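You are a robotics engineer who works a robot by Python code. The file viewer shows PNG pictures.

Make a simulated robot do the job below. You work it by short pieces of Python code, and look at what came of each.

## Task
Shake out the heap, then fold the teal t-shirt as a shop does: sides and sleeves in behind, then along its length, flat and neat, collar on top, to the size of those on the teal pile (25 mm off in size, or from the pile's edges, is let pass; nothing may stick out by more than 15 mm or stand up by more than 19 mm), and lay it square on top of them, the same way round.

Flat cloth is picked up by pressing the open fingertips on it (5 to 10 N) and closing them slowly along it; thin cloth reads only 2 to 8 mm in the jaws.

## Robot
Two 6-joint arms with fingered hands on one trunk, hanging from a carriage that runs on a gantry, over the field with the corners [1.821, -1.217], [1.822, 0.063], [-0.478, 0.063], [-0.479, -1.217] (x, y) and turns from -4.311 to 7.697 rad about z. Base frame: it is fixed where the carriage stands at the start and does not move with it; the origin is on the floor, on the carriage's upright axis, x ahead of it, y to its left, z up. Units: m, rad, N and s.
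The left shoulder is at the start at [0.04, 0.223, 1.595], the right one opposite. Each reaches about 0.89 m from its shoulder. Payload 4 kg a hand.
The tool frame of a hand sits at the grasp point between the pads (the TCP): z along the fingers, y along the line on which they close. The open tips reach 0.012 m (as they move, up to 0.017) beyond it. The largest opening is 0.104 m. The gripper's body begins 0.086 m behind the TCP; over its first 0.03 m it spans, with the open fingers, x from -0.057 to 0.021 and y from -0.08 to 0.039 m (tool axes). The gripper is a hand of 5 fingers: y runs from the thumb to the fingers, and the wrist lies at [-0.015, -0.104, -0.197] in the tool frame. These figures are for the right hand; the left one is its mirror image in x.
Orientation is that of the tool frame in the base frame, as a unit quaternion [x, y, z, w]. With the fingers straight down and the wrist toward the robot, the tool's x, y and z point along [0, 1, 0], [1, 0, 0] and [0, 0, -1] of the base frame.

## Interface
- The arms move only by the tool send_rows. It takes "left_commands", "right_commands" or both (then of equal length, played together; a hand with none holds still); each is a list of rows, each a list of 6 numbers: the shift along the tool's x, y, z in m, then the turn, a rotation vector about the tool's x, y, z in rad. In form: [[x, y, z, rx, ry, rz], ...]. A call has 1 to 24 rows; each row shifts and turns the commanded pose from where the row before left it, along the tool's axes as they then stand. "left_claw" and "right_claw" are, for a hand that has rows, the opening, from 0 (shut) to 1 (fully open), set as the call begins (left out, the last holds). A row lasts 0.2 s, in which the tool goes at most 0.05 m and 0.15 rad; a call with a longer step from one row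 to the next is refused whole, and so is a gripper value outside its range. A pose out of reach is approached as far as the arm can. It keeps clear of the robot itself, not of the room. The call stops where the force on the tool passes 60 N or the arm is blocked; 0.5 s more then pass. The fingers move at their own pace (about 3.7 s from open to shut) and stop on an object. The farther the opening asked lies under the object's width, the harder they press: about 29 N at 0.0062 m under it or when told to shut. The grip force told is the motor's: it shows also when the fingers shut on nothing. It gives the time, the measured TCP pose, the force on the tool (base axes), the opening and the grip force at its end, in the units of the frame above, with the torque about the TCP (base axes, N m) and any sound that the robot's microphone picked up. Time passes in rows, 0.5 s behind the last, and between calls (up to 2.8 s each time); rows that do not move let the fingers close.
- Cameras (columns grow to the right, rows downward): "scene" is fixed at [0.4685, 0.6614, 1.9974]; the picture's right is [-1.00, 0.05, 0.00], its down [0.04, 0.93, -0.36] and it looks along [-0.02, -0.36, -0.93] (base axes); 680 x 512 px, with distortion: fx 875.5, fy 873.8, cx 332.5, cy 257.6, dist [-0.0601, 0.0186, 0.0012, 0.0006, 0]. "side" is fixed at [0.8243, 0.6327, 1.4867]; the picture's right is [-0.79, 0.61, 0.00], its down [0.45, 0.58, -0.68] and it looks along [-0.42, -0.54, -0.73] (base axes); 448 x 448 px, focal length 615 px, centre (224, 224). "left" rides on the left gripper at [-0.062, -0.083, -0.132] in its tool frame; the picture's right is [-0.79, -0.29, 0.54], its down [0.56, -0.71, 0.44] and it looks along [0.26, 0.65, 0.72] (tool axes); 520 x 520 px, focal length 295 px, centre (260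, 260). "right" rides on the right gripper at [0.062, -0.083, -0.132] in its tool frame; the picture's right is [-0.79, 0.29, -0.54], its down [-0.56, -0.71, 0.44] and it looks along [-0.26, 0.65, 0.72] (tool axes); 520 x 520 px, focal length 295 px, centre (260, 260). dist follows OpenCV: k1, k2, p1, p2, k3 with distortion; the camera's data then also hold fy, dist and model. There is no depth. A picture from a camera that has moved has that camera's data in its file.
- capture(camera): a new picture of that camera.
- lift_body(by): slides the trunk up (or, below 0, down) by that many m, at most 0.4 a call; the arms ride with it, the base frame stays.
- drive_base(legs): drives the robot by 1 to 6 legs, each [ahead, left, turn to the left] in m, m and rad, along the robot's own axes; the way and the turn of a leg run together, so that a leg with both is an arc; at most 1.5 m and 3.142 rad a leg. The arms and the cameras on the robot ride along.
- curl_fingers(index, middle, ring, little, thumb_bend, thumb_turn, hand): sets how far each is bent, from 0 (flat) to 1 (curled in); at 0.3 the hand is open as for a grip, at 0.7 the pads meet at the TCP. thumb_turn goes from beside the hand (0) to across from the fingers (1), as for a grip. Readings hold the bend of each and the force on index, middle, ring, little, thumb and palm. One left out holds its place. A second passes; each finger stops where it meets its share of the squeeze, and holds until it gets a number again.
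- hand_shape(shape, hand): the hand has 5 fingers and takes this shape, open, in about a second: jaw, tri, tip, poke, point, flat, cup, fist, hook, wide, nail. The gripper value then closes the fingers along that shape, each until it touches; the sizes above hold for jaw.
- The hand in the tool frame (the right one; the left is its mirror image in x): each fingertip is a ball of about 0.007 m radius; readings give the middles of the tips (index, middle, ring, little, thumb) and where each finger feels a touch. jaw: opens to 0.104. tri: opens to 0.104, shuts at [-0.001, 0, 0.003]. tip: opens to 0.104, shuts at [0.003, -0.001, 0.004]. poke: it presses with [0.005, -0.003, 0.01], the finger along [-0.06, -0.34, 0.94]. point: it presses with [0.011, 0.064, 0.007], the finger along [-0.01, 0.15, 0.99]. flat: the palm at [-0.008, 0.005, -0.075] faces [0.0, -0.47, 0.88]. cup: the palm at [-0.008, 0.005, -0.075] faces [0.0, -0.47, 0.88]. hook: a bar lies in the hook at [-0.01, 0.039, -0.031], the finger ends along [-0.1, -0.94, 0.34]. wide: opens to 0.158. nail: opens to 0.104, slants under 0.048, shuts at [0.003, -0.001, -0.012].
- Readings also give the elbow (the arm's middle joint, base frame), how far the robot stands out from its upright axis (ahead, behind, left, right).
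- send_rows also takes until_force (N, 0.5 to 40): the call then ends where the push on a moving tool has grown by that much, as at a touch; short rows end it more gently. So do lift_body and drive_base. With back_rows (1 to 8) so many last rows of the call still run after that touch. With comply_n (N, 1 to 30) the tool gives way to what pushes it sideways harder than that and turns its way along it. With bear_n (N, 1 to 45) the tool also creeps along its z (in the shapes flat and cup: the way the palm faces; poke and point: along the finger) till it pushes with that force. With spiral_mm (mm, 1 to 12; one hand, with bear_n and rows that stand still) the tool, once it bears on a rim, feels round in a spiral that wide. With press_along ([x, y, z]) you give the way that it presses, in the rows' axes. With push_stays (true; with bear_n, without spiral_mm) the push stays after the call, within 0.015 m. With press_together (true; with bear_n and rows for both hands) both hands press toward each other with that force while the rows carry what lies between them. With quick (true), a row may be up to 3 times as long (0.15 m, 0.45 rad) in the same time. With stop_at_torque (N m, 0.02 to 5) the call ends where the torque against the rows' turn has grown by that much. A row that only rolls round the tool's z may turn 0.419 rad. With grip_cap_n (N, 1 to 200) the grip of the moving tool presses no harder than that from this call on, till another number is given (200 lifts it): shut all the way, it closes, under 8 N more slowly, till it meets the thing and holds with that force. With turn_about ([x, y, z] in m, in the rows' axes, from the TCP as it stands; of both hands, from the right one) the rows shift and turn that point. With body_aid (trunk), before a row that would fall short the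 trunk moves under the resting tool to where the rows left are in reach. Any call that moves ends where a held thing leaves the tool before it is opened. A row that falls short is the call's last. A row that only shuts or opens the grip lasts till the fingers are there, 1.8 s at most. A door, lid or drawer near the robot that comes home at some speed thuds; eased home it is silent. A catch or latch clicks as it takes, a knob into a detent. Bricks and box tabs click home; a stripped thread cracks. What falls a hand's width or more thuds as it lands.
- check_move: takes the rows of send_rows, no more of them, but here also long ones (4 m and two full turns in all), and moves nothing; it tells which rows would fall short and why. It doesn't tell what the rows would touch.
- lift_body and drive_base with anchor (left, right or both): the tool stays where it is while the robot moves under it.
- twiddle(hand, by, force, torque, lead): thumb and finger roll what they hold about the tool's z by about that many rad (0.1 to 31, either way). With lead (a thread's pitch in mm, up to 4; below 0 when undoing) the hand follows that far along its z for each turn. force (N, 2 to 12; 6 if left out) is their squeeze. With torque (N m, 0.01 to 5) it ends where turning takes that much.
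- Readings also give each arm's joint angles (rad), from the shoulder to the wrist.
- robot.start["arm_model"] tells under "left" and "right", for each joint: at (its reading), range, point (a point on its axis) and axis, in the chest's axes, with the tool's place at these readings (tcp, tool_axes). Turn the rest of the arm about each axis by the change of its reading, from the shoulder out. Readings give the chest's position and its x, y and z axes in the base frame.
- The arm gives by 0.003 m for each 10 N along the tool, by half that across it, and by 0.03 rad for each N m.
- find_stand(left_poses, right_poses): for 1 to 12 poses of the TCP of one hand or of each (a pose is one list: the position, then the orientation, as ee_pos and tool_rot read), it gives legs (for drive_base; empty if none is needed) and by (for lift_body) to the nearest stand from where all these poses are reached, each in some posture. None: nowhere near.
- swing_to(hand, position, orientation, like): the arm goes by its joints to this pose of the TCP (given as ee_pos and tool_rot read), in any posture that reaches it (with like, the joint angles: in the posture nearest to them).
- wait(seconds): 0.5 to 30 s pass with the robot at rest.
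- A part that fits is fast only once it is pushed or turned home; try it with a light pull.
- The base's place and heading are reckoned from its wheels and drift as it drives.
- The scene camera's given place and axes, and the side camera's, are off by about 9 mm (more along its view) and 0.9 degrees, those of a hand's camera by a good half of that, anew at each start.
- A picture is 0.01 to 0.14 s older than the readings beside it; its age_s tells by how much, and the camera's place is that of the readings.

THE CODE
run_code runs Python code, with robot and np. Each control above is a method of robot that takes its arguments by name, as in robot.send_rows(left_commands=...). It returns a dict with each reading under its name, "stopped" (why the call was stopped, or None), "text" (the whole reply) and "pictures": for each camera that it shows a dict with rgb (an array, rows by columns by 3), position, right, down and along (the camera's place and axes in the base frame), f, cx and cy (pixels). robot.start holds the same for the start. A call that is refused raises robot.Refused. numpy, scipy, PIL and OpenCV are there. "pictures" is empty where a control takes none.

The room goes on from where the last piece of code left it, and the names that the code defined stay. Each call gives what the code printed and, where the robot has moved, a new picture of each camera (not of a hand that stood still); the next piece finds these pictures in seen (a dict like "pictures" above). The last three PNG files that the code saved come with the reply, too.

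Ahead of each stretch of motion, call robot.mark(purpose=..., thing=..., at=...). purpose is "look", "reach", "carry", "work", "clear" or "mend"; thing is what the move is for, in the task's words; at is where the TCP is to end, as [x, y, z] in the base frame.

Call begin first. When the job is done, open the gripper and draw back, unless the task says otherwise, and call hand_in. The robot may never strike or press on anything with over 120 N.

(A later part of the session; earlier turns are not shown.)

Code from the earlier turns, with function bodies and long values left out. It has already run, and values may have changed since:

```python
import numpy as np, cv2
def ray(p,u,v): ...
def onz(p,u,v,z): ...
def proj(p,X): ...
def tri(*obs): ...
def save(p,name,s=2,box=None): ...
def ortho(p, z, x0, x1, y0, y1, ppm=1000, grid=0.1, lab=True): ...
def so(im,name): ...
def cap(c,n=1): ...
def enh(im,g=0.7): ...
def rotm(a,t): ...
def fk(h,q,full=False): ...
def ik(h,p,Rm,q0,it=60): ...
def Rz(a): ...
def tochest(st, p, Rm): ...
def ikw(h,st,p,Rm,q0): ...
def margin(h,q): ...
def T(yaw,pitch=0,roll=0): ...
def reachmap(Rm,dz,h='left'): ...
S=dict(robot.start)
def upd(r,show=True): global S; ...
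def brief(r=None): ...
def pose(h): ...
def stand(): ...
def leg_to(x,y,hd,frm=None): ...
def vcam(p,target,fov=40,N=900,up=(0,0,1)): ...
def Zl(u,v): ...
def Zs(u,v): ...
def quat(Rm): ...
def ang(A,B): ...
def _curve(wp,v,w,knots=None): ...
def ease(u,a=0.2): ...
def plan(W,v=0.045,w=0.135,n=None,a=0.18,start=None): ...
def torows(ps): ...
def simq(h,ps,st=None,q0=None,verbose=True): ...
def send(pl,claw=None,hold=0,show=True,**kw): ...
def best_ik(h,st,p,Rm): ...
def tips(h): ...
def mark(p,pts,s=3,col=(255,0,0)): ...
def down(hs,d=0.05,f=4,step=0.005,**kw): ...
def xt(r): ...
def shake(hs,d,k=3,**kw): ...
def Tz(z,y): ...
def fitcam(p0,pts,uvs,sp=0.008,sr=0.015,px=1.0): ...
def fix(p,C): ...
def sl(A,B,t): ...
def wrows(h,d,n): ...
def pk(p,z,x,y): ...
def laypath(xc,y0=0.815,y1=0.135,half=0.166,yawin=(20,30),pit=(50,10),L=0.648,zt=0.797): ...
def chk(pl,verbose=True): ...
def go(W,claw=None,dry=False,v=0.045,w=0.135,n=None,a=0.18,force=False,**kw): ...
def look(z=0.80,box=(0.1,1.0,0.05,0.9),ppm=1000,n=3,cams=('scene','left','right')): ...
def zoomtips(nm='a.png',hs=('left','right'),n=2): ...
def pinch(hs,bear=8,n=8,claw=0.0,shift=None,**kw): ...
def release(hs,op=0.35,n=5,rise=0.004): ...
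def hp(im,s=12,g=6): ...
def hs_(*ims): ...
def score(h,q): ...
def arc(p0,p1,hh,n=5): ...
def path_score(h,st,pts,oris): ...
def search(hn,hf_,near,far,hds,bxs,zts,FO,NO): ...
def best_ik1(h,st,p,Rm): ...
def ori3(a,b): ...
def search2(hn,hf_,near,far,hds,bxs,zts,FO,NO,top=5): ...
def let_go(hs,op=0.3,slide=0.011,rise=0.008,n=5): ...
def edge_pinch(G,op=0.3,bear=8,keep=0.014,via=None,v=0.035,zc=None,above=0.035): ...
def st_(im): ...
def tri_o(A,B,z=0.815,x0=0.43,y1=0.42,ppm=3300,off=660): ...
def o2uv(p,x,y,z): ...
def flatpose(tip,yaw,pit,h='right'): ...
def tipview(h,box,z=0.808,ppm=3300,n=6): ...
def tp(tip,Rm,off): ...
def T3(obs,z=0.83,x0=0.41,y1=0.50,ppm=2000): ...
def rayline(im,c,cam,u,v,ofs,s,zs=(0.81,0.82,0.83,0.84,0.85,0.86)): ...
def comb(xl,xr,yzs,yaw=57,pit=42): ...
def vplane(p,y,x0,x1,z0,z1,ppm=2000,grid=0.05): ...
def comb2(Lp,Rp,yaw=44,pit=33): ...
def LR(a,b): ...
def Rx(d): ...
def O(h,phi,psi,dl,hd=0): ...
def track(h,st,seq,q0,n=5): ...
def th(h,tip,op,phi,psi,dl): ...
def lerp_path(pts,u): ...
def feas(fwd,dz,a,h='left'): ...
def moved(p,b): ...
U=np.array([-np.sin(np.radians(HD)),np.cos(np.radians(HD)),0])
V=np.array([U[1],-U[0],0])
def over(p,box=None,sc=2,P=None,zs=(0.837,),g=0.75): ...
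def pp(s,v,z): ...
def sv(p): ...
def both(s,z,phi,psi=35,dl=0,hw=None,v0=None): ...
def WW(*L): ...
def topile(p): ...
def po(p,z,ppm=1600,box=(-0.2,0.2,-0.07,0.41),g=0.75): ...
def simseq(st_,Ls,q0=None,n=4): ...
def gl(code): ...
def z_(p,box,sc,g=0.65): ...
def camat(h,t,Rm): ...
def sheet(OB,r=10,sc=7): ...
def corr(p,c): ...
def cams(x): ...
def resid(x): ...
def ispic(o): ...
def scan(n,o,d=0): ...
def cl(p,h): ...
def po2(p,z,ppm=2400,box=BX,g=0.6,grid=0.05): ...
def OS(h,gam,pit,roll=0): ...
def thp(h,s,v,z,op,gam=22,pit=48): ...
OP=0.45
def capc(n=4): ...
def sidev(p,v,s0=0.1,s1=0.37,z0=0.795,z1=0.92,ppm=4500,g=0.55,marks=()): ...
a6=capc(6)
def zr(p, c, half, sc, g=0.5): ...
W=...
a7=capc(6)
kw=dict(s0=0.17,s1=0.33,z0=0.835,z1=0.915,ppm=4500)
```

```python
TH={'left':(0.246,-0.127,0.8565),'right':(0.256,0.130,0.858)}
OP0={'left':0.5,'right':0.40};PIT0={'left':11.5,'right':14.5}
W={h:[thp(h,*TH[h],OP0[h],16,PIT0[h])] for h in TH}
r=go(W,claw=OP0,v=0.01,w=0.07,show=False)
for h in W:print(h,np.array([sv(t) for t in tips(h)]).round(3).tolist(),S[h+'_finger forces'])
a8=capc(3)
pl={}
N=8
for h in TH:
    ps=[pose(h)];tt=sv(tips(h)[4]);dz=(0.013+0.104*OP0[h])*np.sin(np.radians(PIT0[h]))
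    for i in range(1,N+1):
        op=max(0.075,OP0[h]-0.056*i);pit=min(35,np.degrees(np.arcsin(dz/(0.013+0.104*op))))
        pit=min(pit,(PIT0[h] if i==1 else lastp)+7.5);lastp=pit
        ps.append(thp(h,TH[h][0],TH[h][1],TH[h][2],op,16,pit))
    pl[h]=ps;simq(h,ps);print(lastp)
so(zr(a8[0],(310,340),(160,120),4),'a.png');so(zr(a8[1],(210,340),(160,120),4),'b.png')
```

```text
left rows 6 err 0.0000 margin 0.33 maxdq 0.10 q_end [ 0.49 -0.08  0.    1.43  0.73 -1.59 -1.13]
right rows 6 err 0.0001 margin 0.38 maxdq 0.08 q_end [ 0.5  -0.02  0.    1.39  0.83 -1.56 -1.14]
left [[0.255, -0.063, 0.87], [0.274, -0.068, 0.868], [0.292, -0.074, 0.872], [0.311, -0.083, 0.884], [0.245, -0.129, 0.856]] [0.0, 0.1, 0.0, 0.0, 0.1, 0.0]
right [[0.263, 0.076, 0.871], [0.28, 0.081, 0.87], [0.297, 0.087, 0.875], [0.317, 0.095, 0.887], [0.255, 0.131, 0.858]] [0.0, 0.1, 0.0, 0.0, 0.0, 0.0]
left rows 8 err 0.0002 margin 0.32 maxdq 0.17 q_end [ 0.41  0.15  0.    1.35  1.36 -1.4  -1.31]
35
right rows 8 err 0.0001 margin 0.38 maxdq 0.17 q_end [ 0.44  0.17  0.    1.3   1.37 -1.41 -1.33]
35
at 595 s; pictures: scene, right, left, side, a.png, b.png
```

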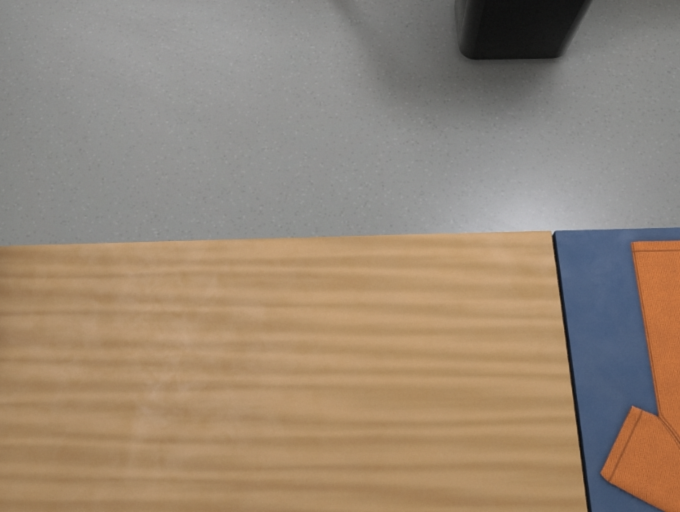

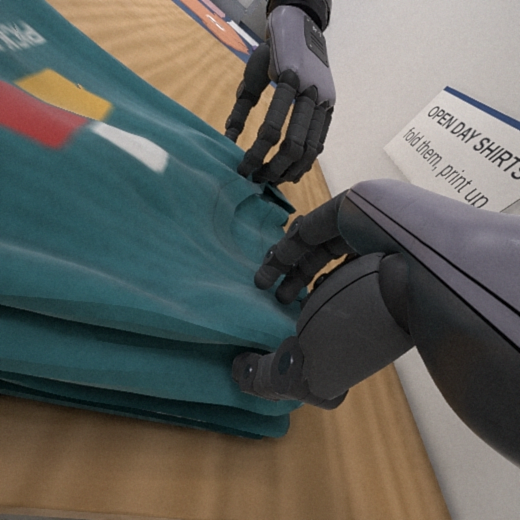

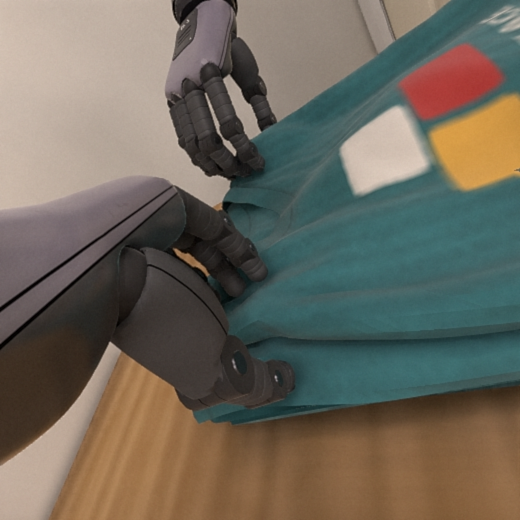

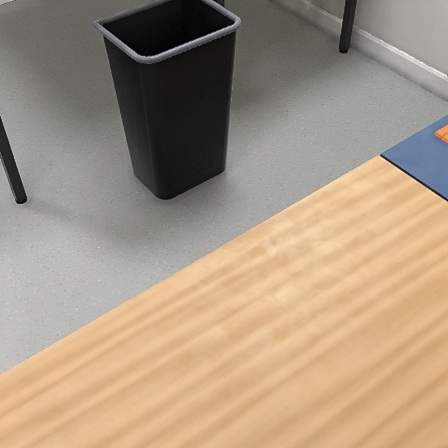

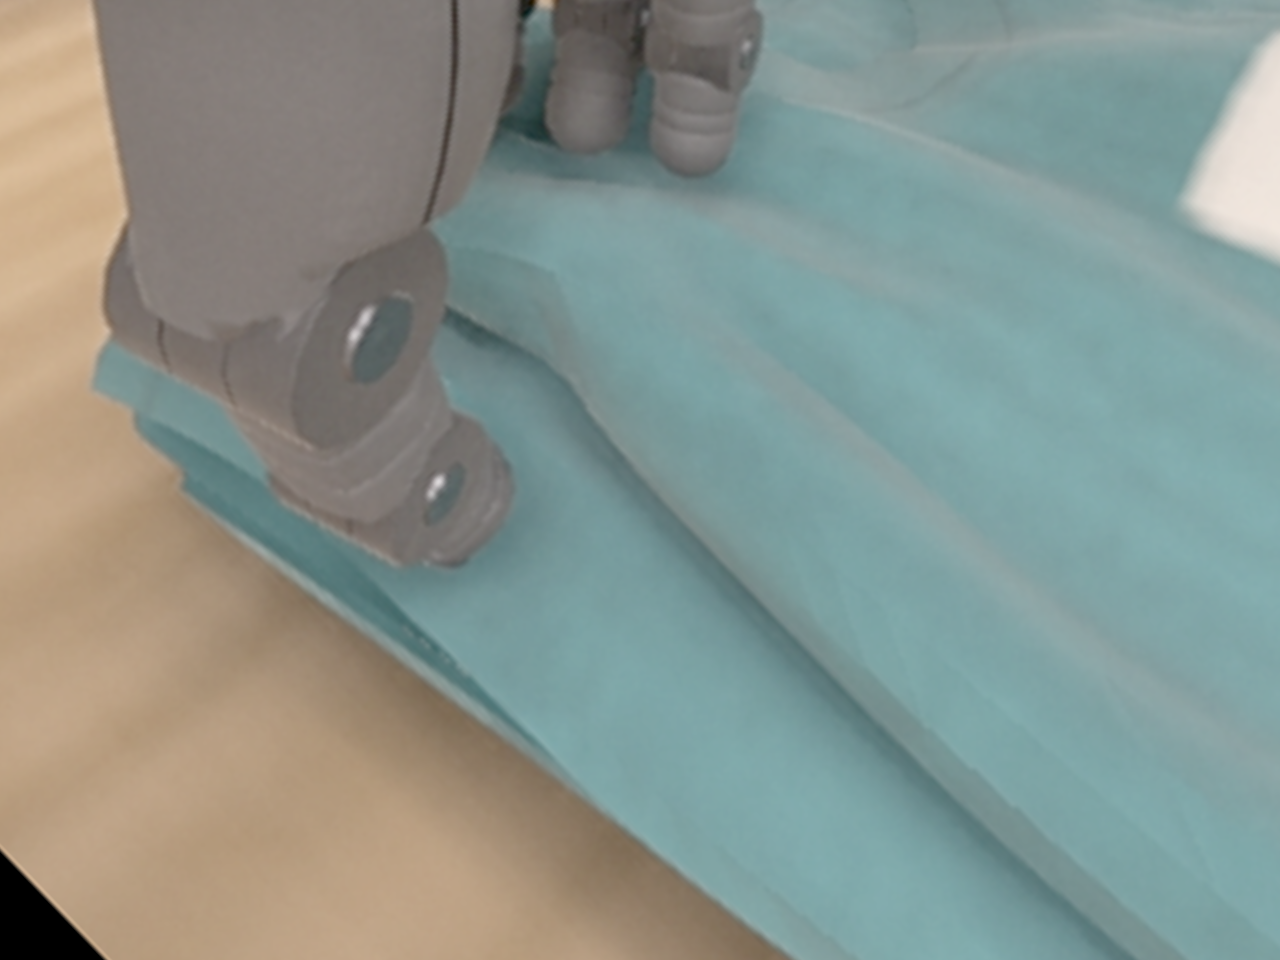

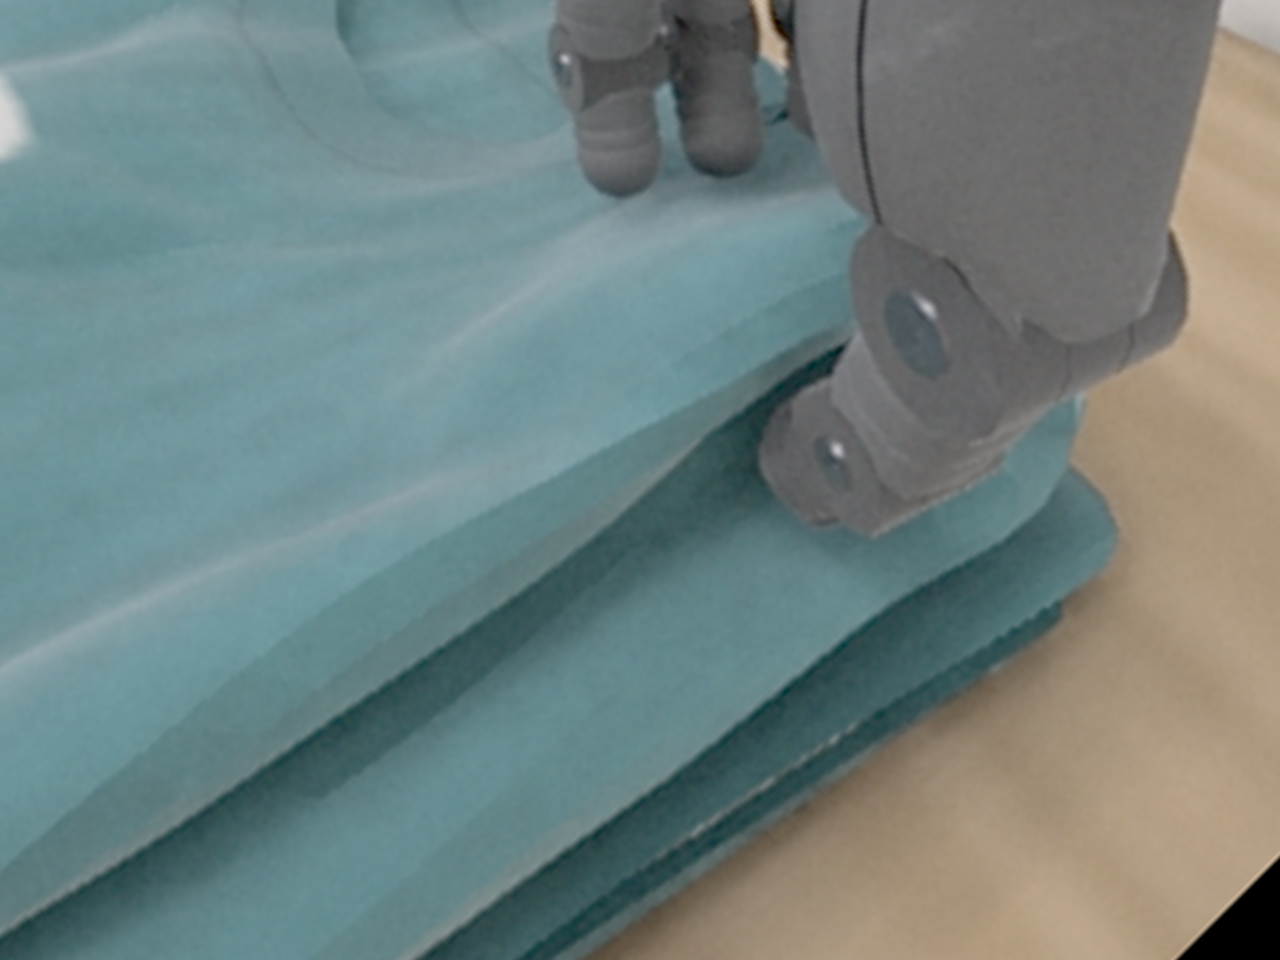

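```python
END={'left':(0.246,-0.118,0.8595,0.868),'right':(0.256,0.126,0.8595,0.871)}
pl={}
for h in TH:
    ps=[pose(h)];lastp=PIT0[h];zf0={'left':0.869,'right':0.8705}[h]
    for i in range(1,N+1):
        u=i/N;w_=np.clip((u-0.3)/0.7,0,1)
        op=max(0.075,OP0[h]-0.056*i)
        v_=TH[h][1]+(END[h][1]-TH[h][1])*w_;zt=TH[h][2]+(END[h][2]-TH[h][2])*w_;zf=zf0+(END[h][3]-zf0)*u
        pit=min(33,np.degrees(np.arcsin((zf-zt)/(0.013+0.104*op))),lastp+7.5);lastp=pit
        ps.append(thp(h,TH[h][0],v_,zt,op,16,pit))
    pl[h]=ps;print(lastp)
if chk(pl):
    r=send(pl,claw={'left':0.0,'right':0.0},hold=4)
for h in pl:
    f=np.array(S[h+'_fingertips']);print(h,np.array([sv(t) for t in tips(h)]).round(3).tolist(),S[h+'_finger forces'],'gap',(f[:3,1]-f[4,1]).round(4))
a9=capc(4)
so(zr(a9[0],(290,330),(160,120),4),'a.png');so(zr(a9[1],(230,330),(160,120),4),'b.png')
```

```text
24.12029953426599
33
  >> ["left joints allow a turn about the tool's z of: [1.222, -1.047]", "right joints allow a turn about the tool's z of: [1.396, -1.571]"]
t 598.6 stopped None base [1.211, 0.025, 1.653] chest z 1.2953
  left [1.0583, 0.5774, 0.8669] F [0.1, 0.6, 1.4] w 0.0 ff 29.0 q [0.421, 0.059, 0.0, 1.443, 1.066, -1.489, -1.187]
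  right [1.2869, 0.6065, 0.8676] F [-0.4, -0.8, -1.7] w 0.0 ff 29.0 q [0.445, 0.148, 0.0, 1.319, 1.316, -1.419, -1.304]
left [[0.244, -0.102, 0.865], [0.26, -0.108, 0.864], [0.272, -0.118, 0.867], [0.288, -0.124, 0.879], [0.247, -0.116, 0.86]] [0.0, 0.1, 0.0, 0.1, 0.0, 0.1] gap [0.0133 0.0117 0.0072]
right [[0.255, 0.113, 0.867], [0.27, 0.117, 0.865], [0.283, 0.127, 0.867], [0.298, 0.138, 0.878], [0.258, 0.126, 0.858]] [0.0, 0.1, 0.1, 0.0, 0.0, 0.0] gap [0.015  0.014  0.0101]
at 599 s; pictures: scene, right, left, side, a.png, b.png
```

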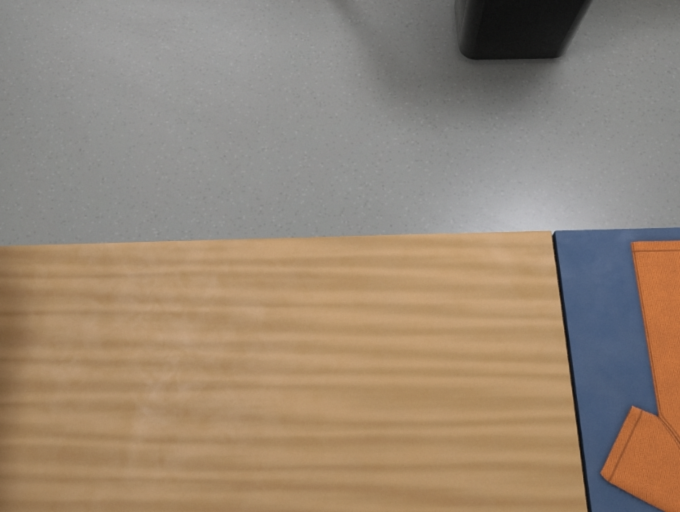

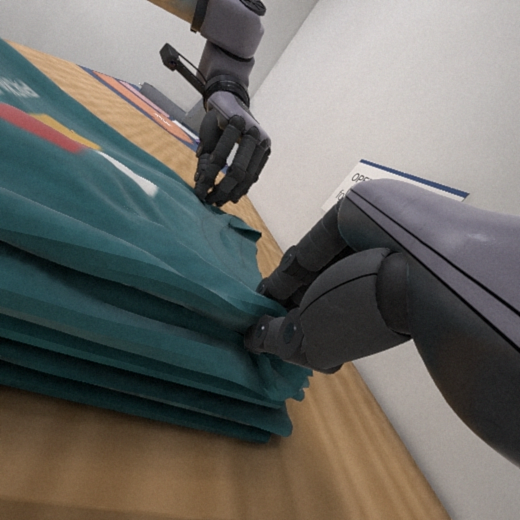

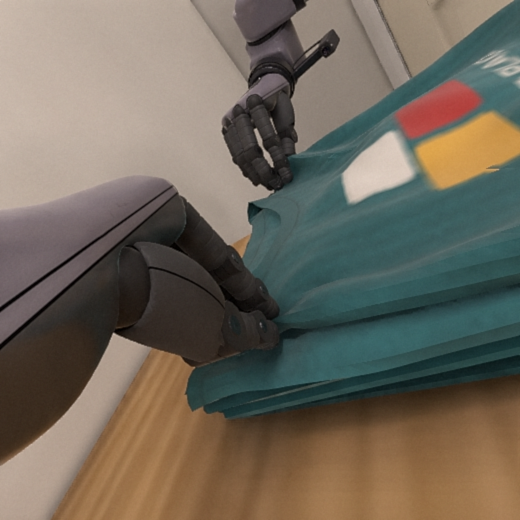

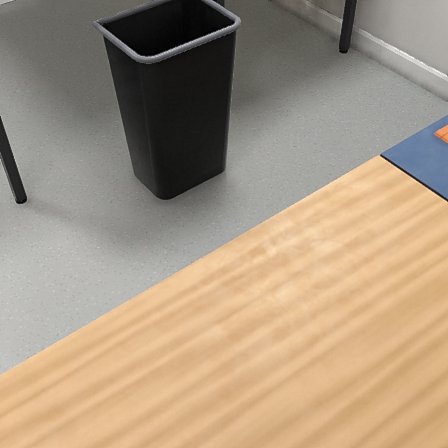

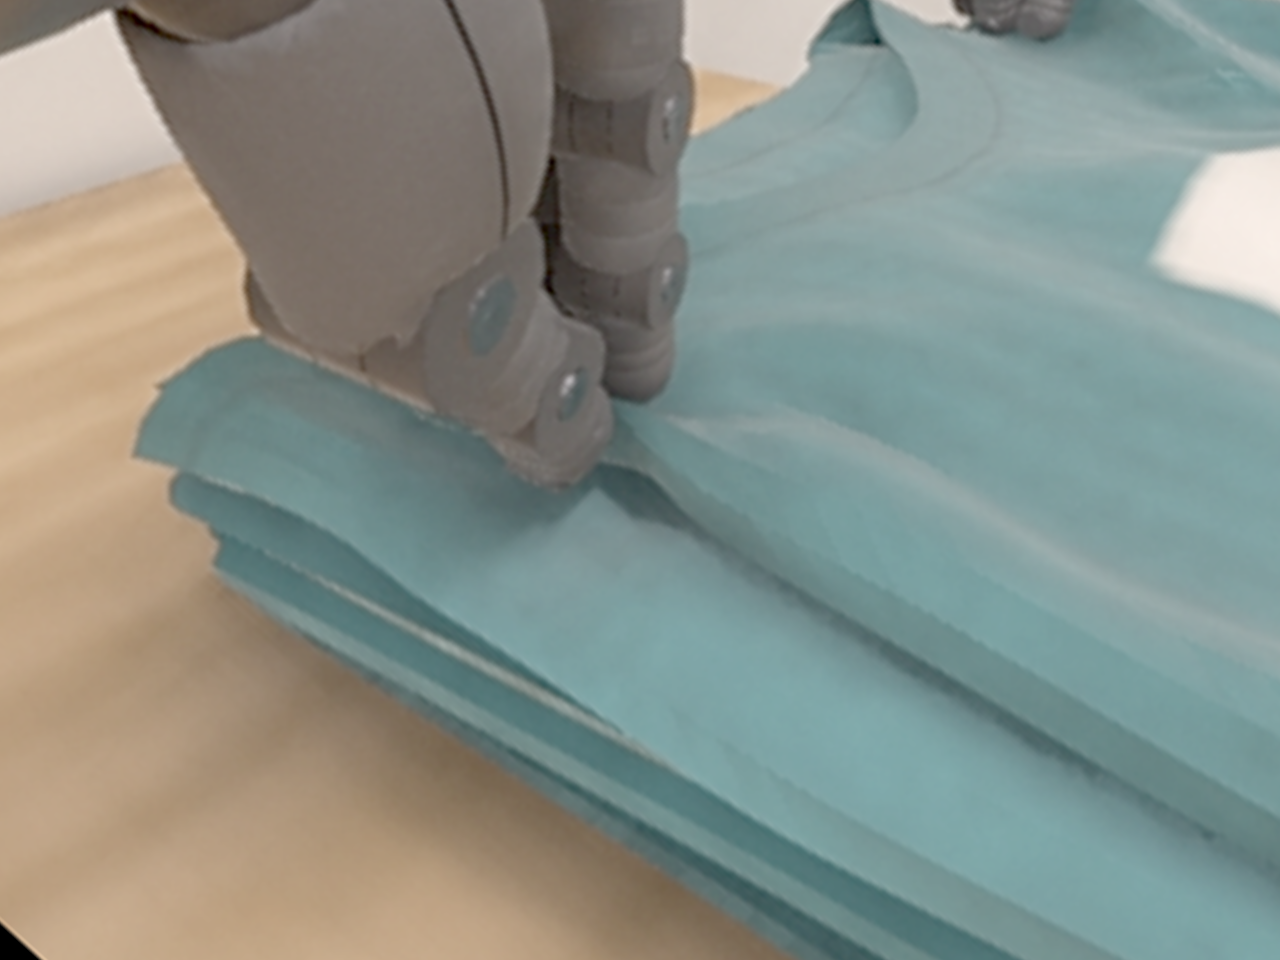

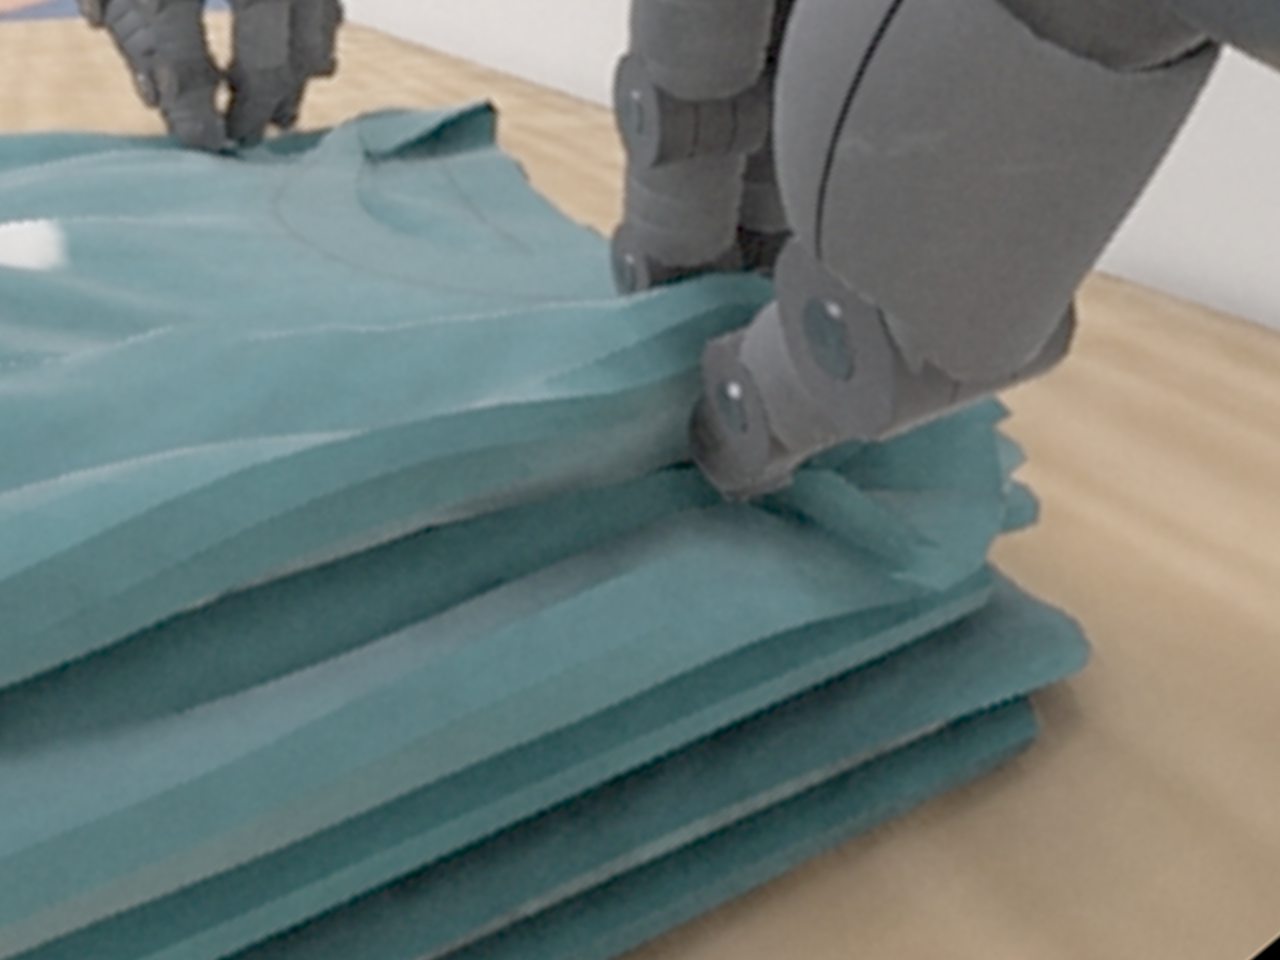

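```python
G0={h:pose(h) for h in TH}
def mv(ds,dz,dvl=0,dvr=0): return {h:(G0[h][0]+U*ds+V*(dvl if h=='left' else dvr)+[0,0,dz],G0[h][1]) for h in G0}
W=WW(mv(0.002,0.012,-0.002,0.0),mv(0.012,0.022,-0.004,0.001))
r=go(W,v=0.007)
for h in pl:
    f=np.array(S[h+'_fingertips']);print(h,sv(pose(h)[0]),'gap',(f[:3,1]-f[4,1]).round(4))
a10=capc(4)
so(zr(a10[0],(310,330),(180,130),3.5),'a.png');so(zr(a10[1],(210,330),(180,130),3.5),'b.png')
```

```text
left rows 5 err 0.0001 margin 0.46 maxdq 0.02 q_end [ 0.47  0.07  0.    1.44  1.07 -1.52 -1.15]
right rows 5 err 0.0001 margin 0.55 maxdq 0.02 q_end [ 0.49  0.15  0.    1.33  1.31 -1.44 -1.26]
  >> ["left joints allow a turn about the tool's z of: [1.047, -1.047]", "right joints allow a turn about the tool's z of: [1.396, -1.571]"]
t 600.2 stopped None base [1.211, 0.0249, 1.653] chest z 1.2952
  left [1.053, 0.5886, 0.8876] F [-0.5, 0.1, 0.5] w 0.0 ff 11.3 q [0.464, 0.07, 0.0, 1.442, 1.073, -1.511, -1.152]
  right [1.2863, 0.6181, 0.8892] F [0.1, -0.6, -2.7] w 0.0 ff 29.1 q [0.485, 0.15, 0.0, 1.326, 1.309, -1.436, -1.26]
left [ 0.2598 -0.1141  0.8876] gap [0.0038 0.0057 0.0033]
right [0.2701 0.1208 0.8892] gap [0.015  0.014  0.0094]
at 601 s; pictures: scene, right, left, side, a.png, b.png
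```

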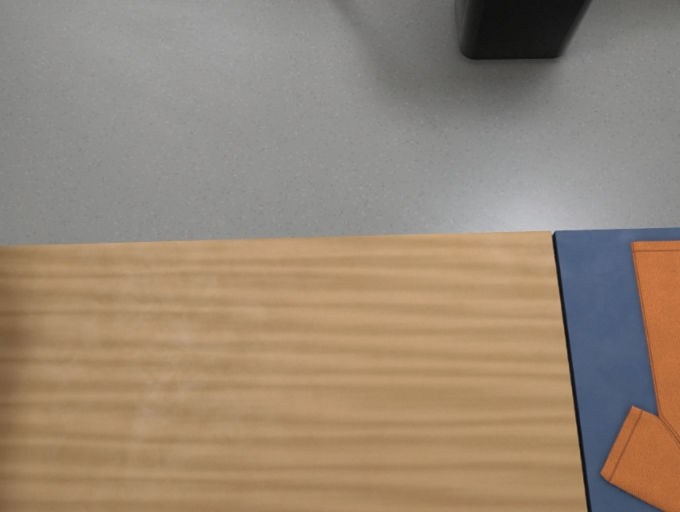

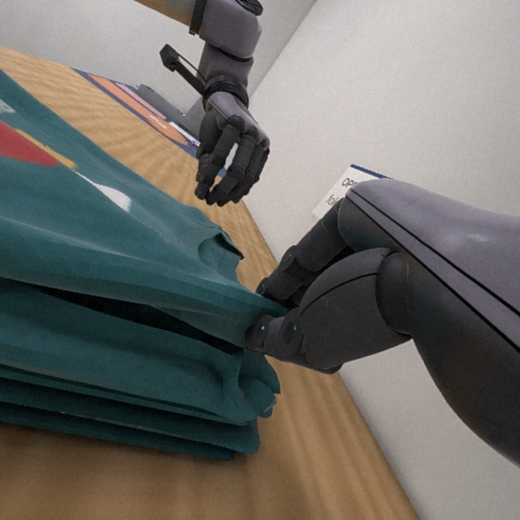

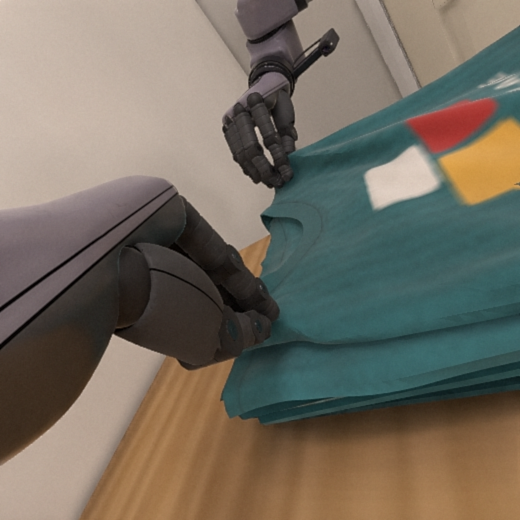

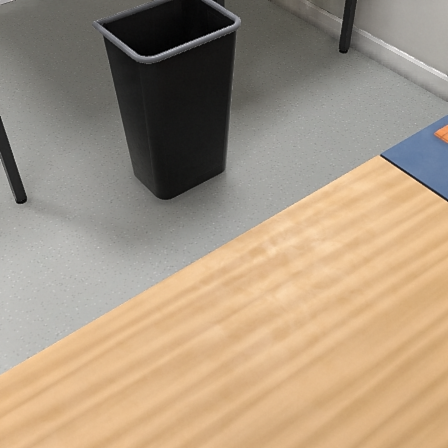

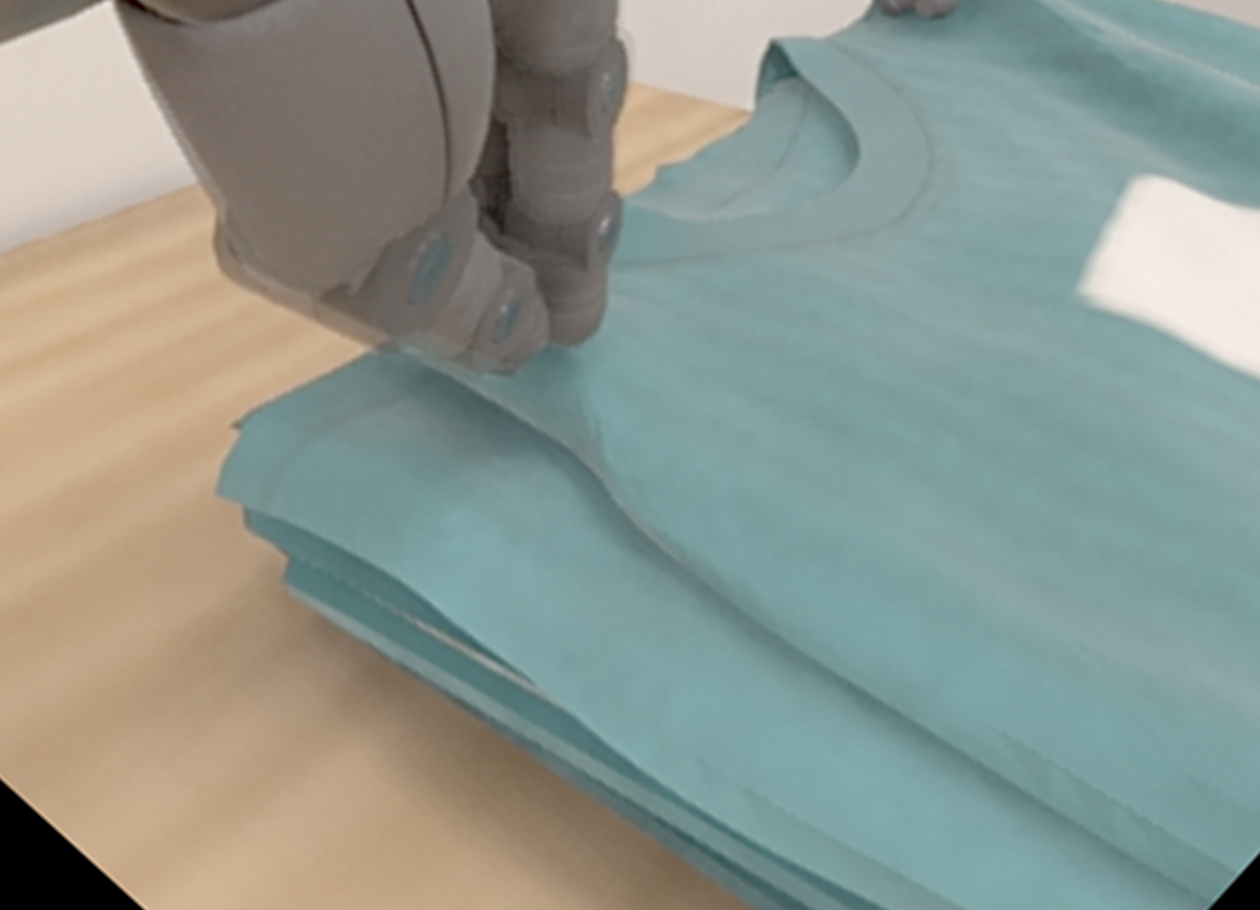

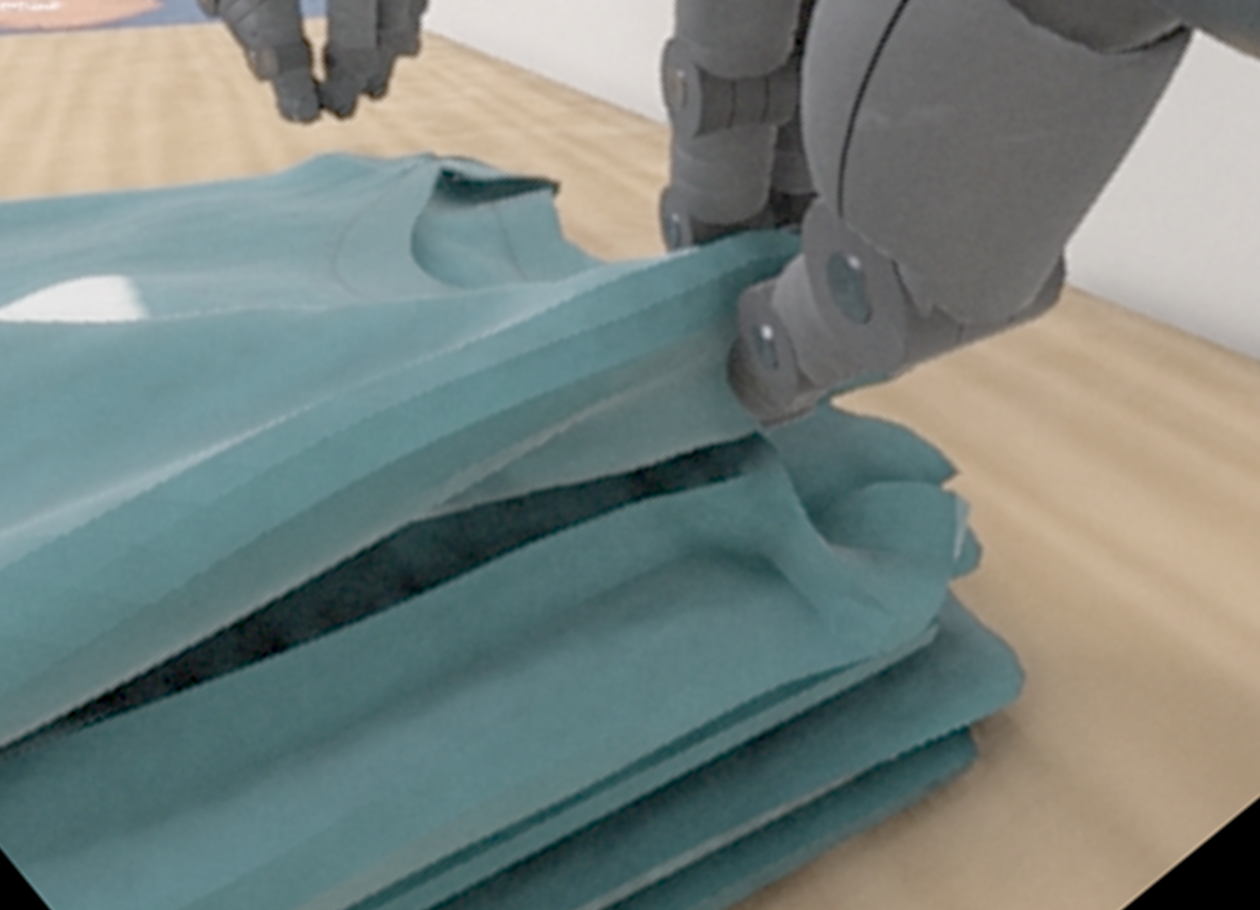

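```python
print([topile(p)['position'].round(3) for p in a10])
kw=dict(s0=0.15,s1=0.35,z0=0.835,z1=0.905,ppm=3600)
so(np.vstack([np.hstack([sidev(a10[1],-0.09,**kw),sidev(a10[0],-0.09,**kw)]),np.hstack([sidev(a10[1],-0.06,**kw),sidev(a10[0],-0.06,**kw)])]),'a.png')
so(np.hstack([po2(a10[0],0.858,3000,(-0.17,0.05,0.10,0.37)),po2(a10[0],0.866,3000,(-0.17,0.05,0.10,0.37))]),'b.png')
```

```text
[array([-0.227,  0.164,  0.976]), array([0.246, 0.168, 0.954])]
at 601 s; pictures: a.png, b.png
```

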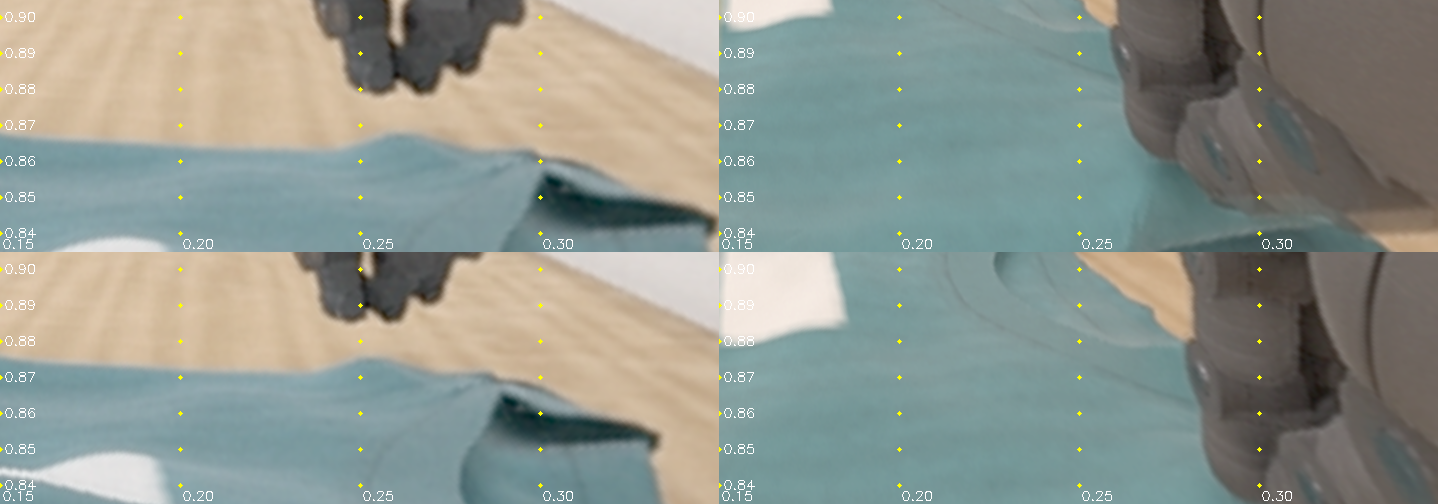

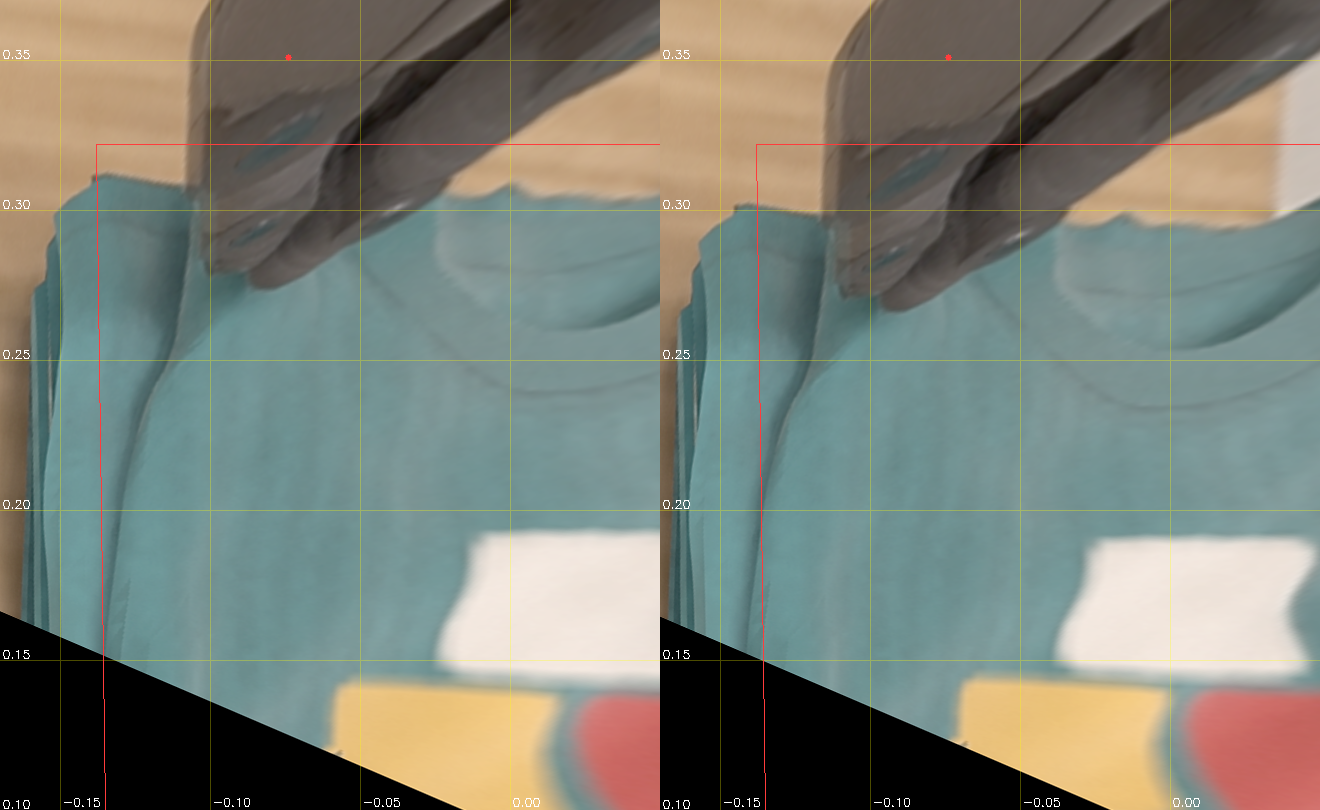

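```python
GAM=20;op0=0.46
Rl=OS('left',GAM,6)
def thl(v,z,op,s=0.246): return thp('left',s,v,z,op,GAM,6)
pR=pose('right')
tR=(pp(0.262,0.110,0.880),pR[1])
W={'left':[thl(-0.127,0.884,op0),thl(-0.126,0.8555,op0)],'right':[(0.5*(pR[0]+tR[0]),pR[1]),tR]}
pl=go(W,dry=True,v=0.008,w=0.06)
for p,Rm in pl['left']: print(sv(p).round(3),end=' ')
```

```text
left rows 14 err 0.0001 margin 0.27 maxdq 0.07 q_end [ 0.49 -0.13  0.    1.43  0.57 -1.59 -1.07]
right rows 14 err 0.0002 margin 0.53 maxdq 0.00 q_end [ 0.45  0.13  0.    1.35  1.29 -1.43 -1.26]
[ 0.26  -0.114  0.888] [ 0.26  -0.113  0.888] [ 0.259 -0.111  0.888] [ 0.258 -0.108  0.889] [ 0.258 -0.106  0.89 ] [ 0.257 -0.103  0.89 ] [ 0.257 -0.101  0.89 ] [ 0.256 -0.1    0.89 ] [ 0.256 -0.099  0.89 ] [ 0.256 -0.099  0.889] [ 0.256 -0.098  0.884] [ 0.256 -0.098  0.877] [ 0.256 -0.098  0.869] [ 0.256 -0.098  0.863] [ 0.256 -0.098  0.862]
at 601 s; pictures: scene, side
```

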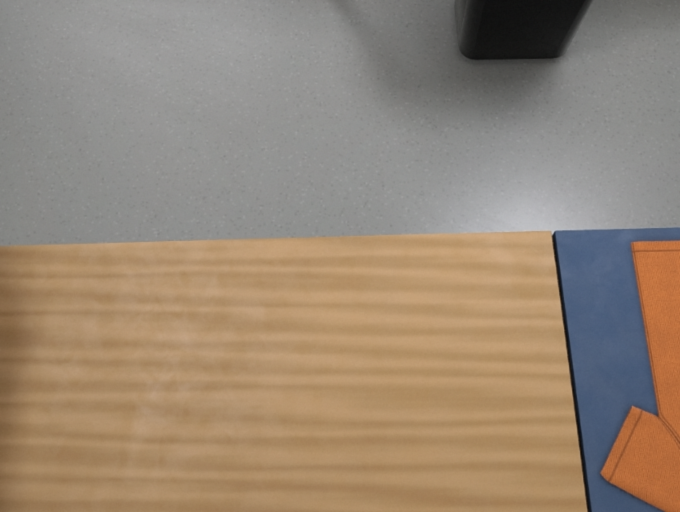

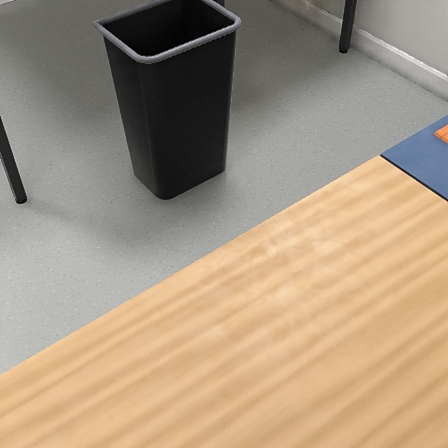

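```python
r=send(pl,claw={'left':op0},hold=1)
for h in pl:
    f=np.array(S[h+'_fingertips']);print(h,np.array([sv(t) for t in tips(h)]).round(3).tolist(),S[h+'_finger forces'],'gap',(f[:3,1]-f[4,1]).round(4))
a11=capc(4)
so(zr(a11[0],(290,330),(160,120),4),'a.png');so(zr(a11[1],(230,250),(160,120),4),'b.png')
```

```text
>> ["left joints allow a turn about the tool's z of: [1.222, -0.349]", "right joints allow a turn about the tool's z of: [1.396, -1.396]"]
t 603.8 stopped None base [1.211, 0.025, 1.653] chest z 1.2953
  left [1.0696, 0.5868, 0.8615] F [-0.5, 0.1, 0.5] w 0.0483 ff 0.0 q [0.489, -0.126, 0.0, 1.426, 0.572, -1.59, -1.068]
  right [1.2765, 0.6097, 0.8801] F [0.8, -0.4, -2.5] w 0.0 ff 29.0 q [0.456, 0.127, 0.0, 1.349, 1.288, -1.426, -1.265]
left [[0.259, -0.066, 0.861], [0.277, -0.072, 0.861], [0.295, -0.079, 0.865], [0.315, -0.087, 0.877], [0.245, -0.128, 0.854]] [0.0, 0.1, 0.0, 0.1, 0.1, 0.0] gap [0.0632 0.0636 0.0633]
right [[0.259, 0.103, 0.879], [0.274, 0.107, 0.878], [0.288, 0.118, 0.88], [0.302, 0.128, 0.891], [0.262, 0.116, 0.871]] [0.0, 0.0, 0.0, 0.0, 0.0, 0.0] gap [0.015  0.014  0.0094]
at 604 s; pictures: scene, right, left, side, a.png, b.png
```

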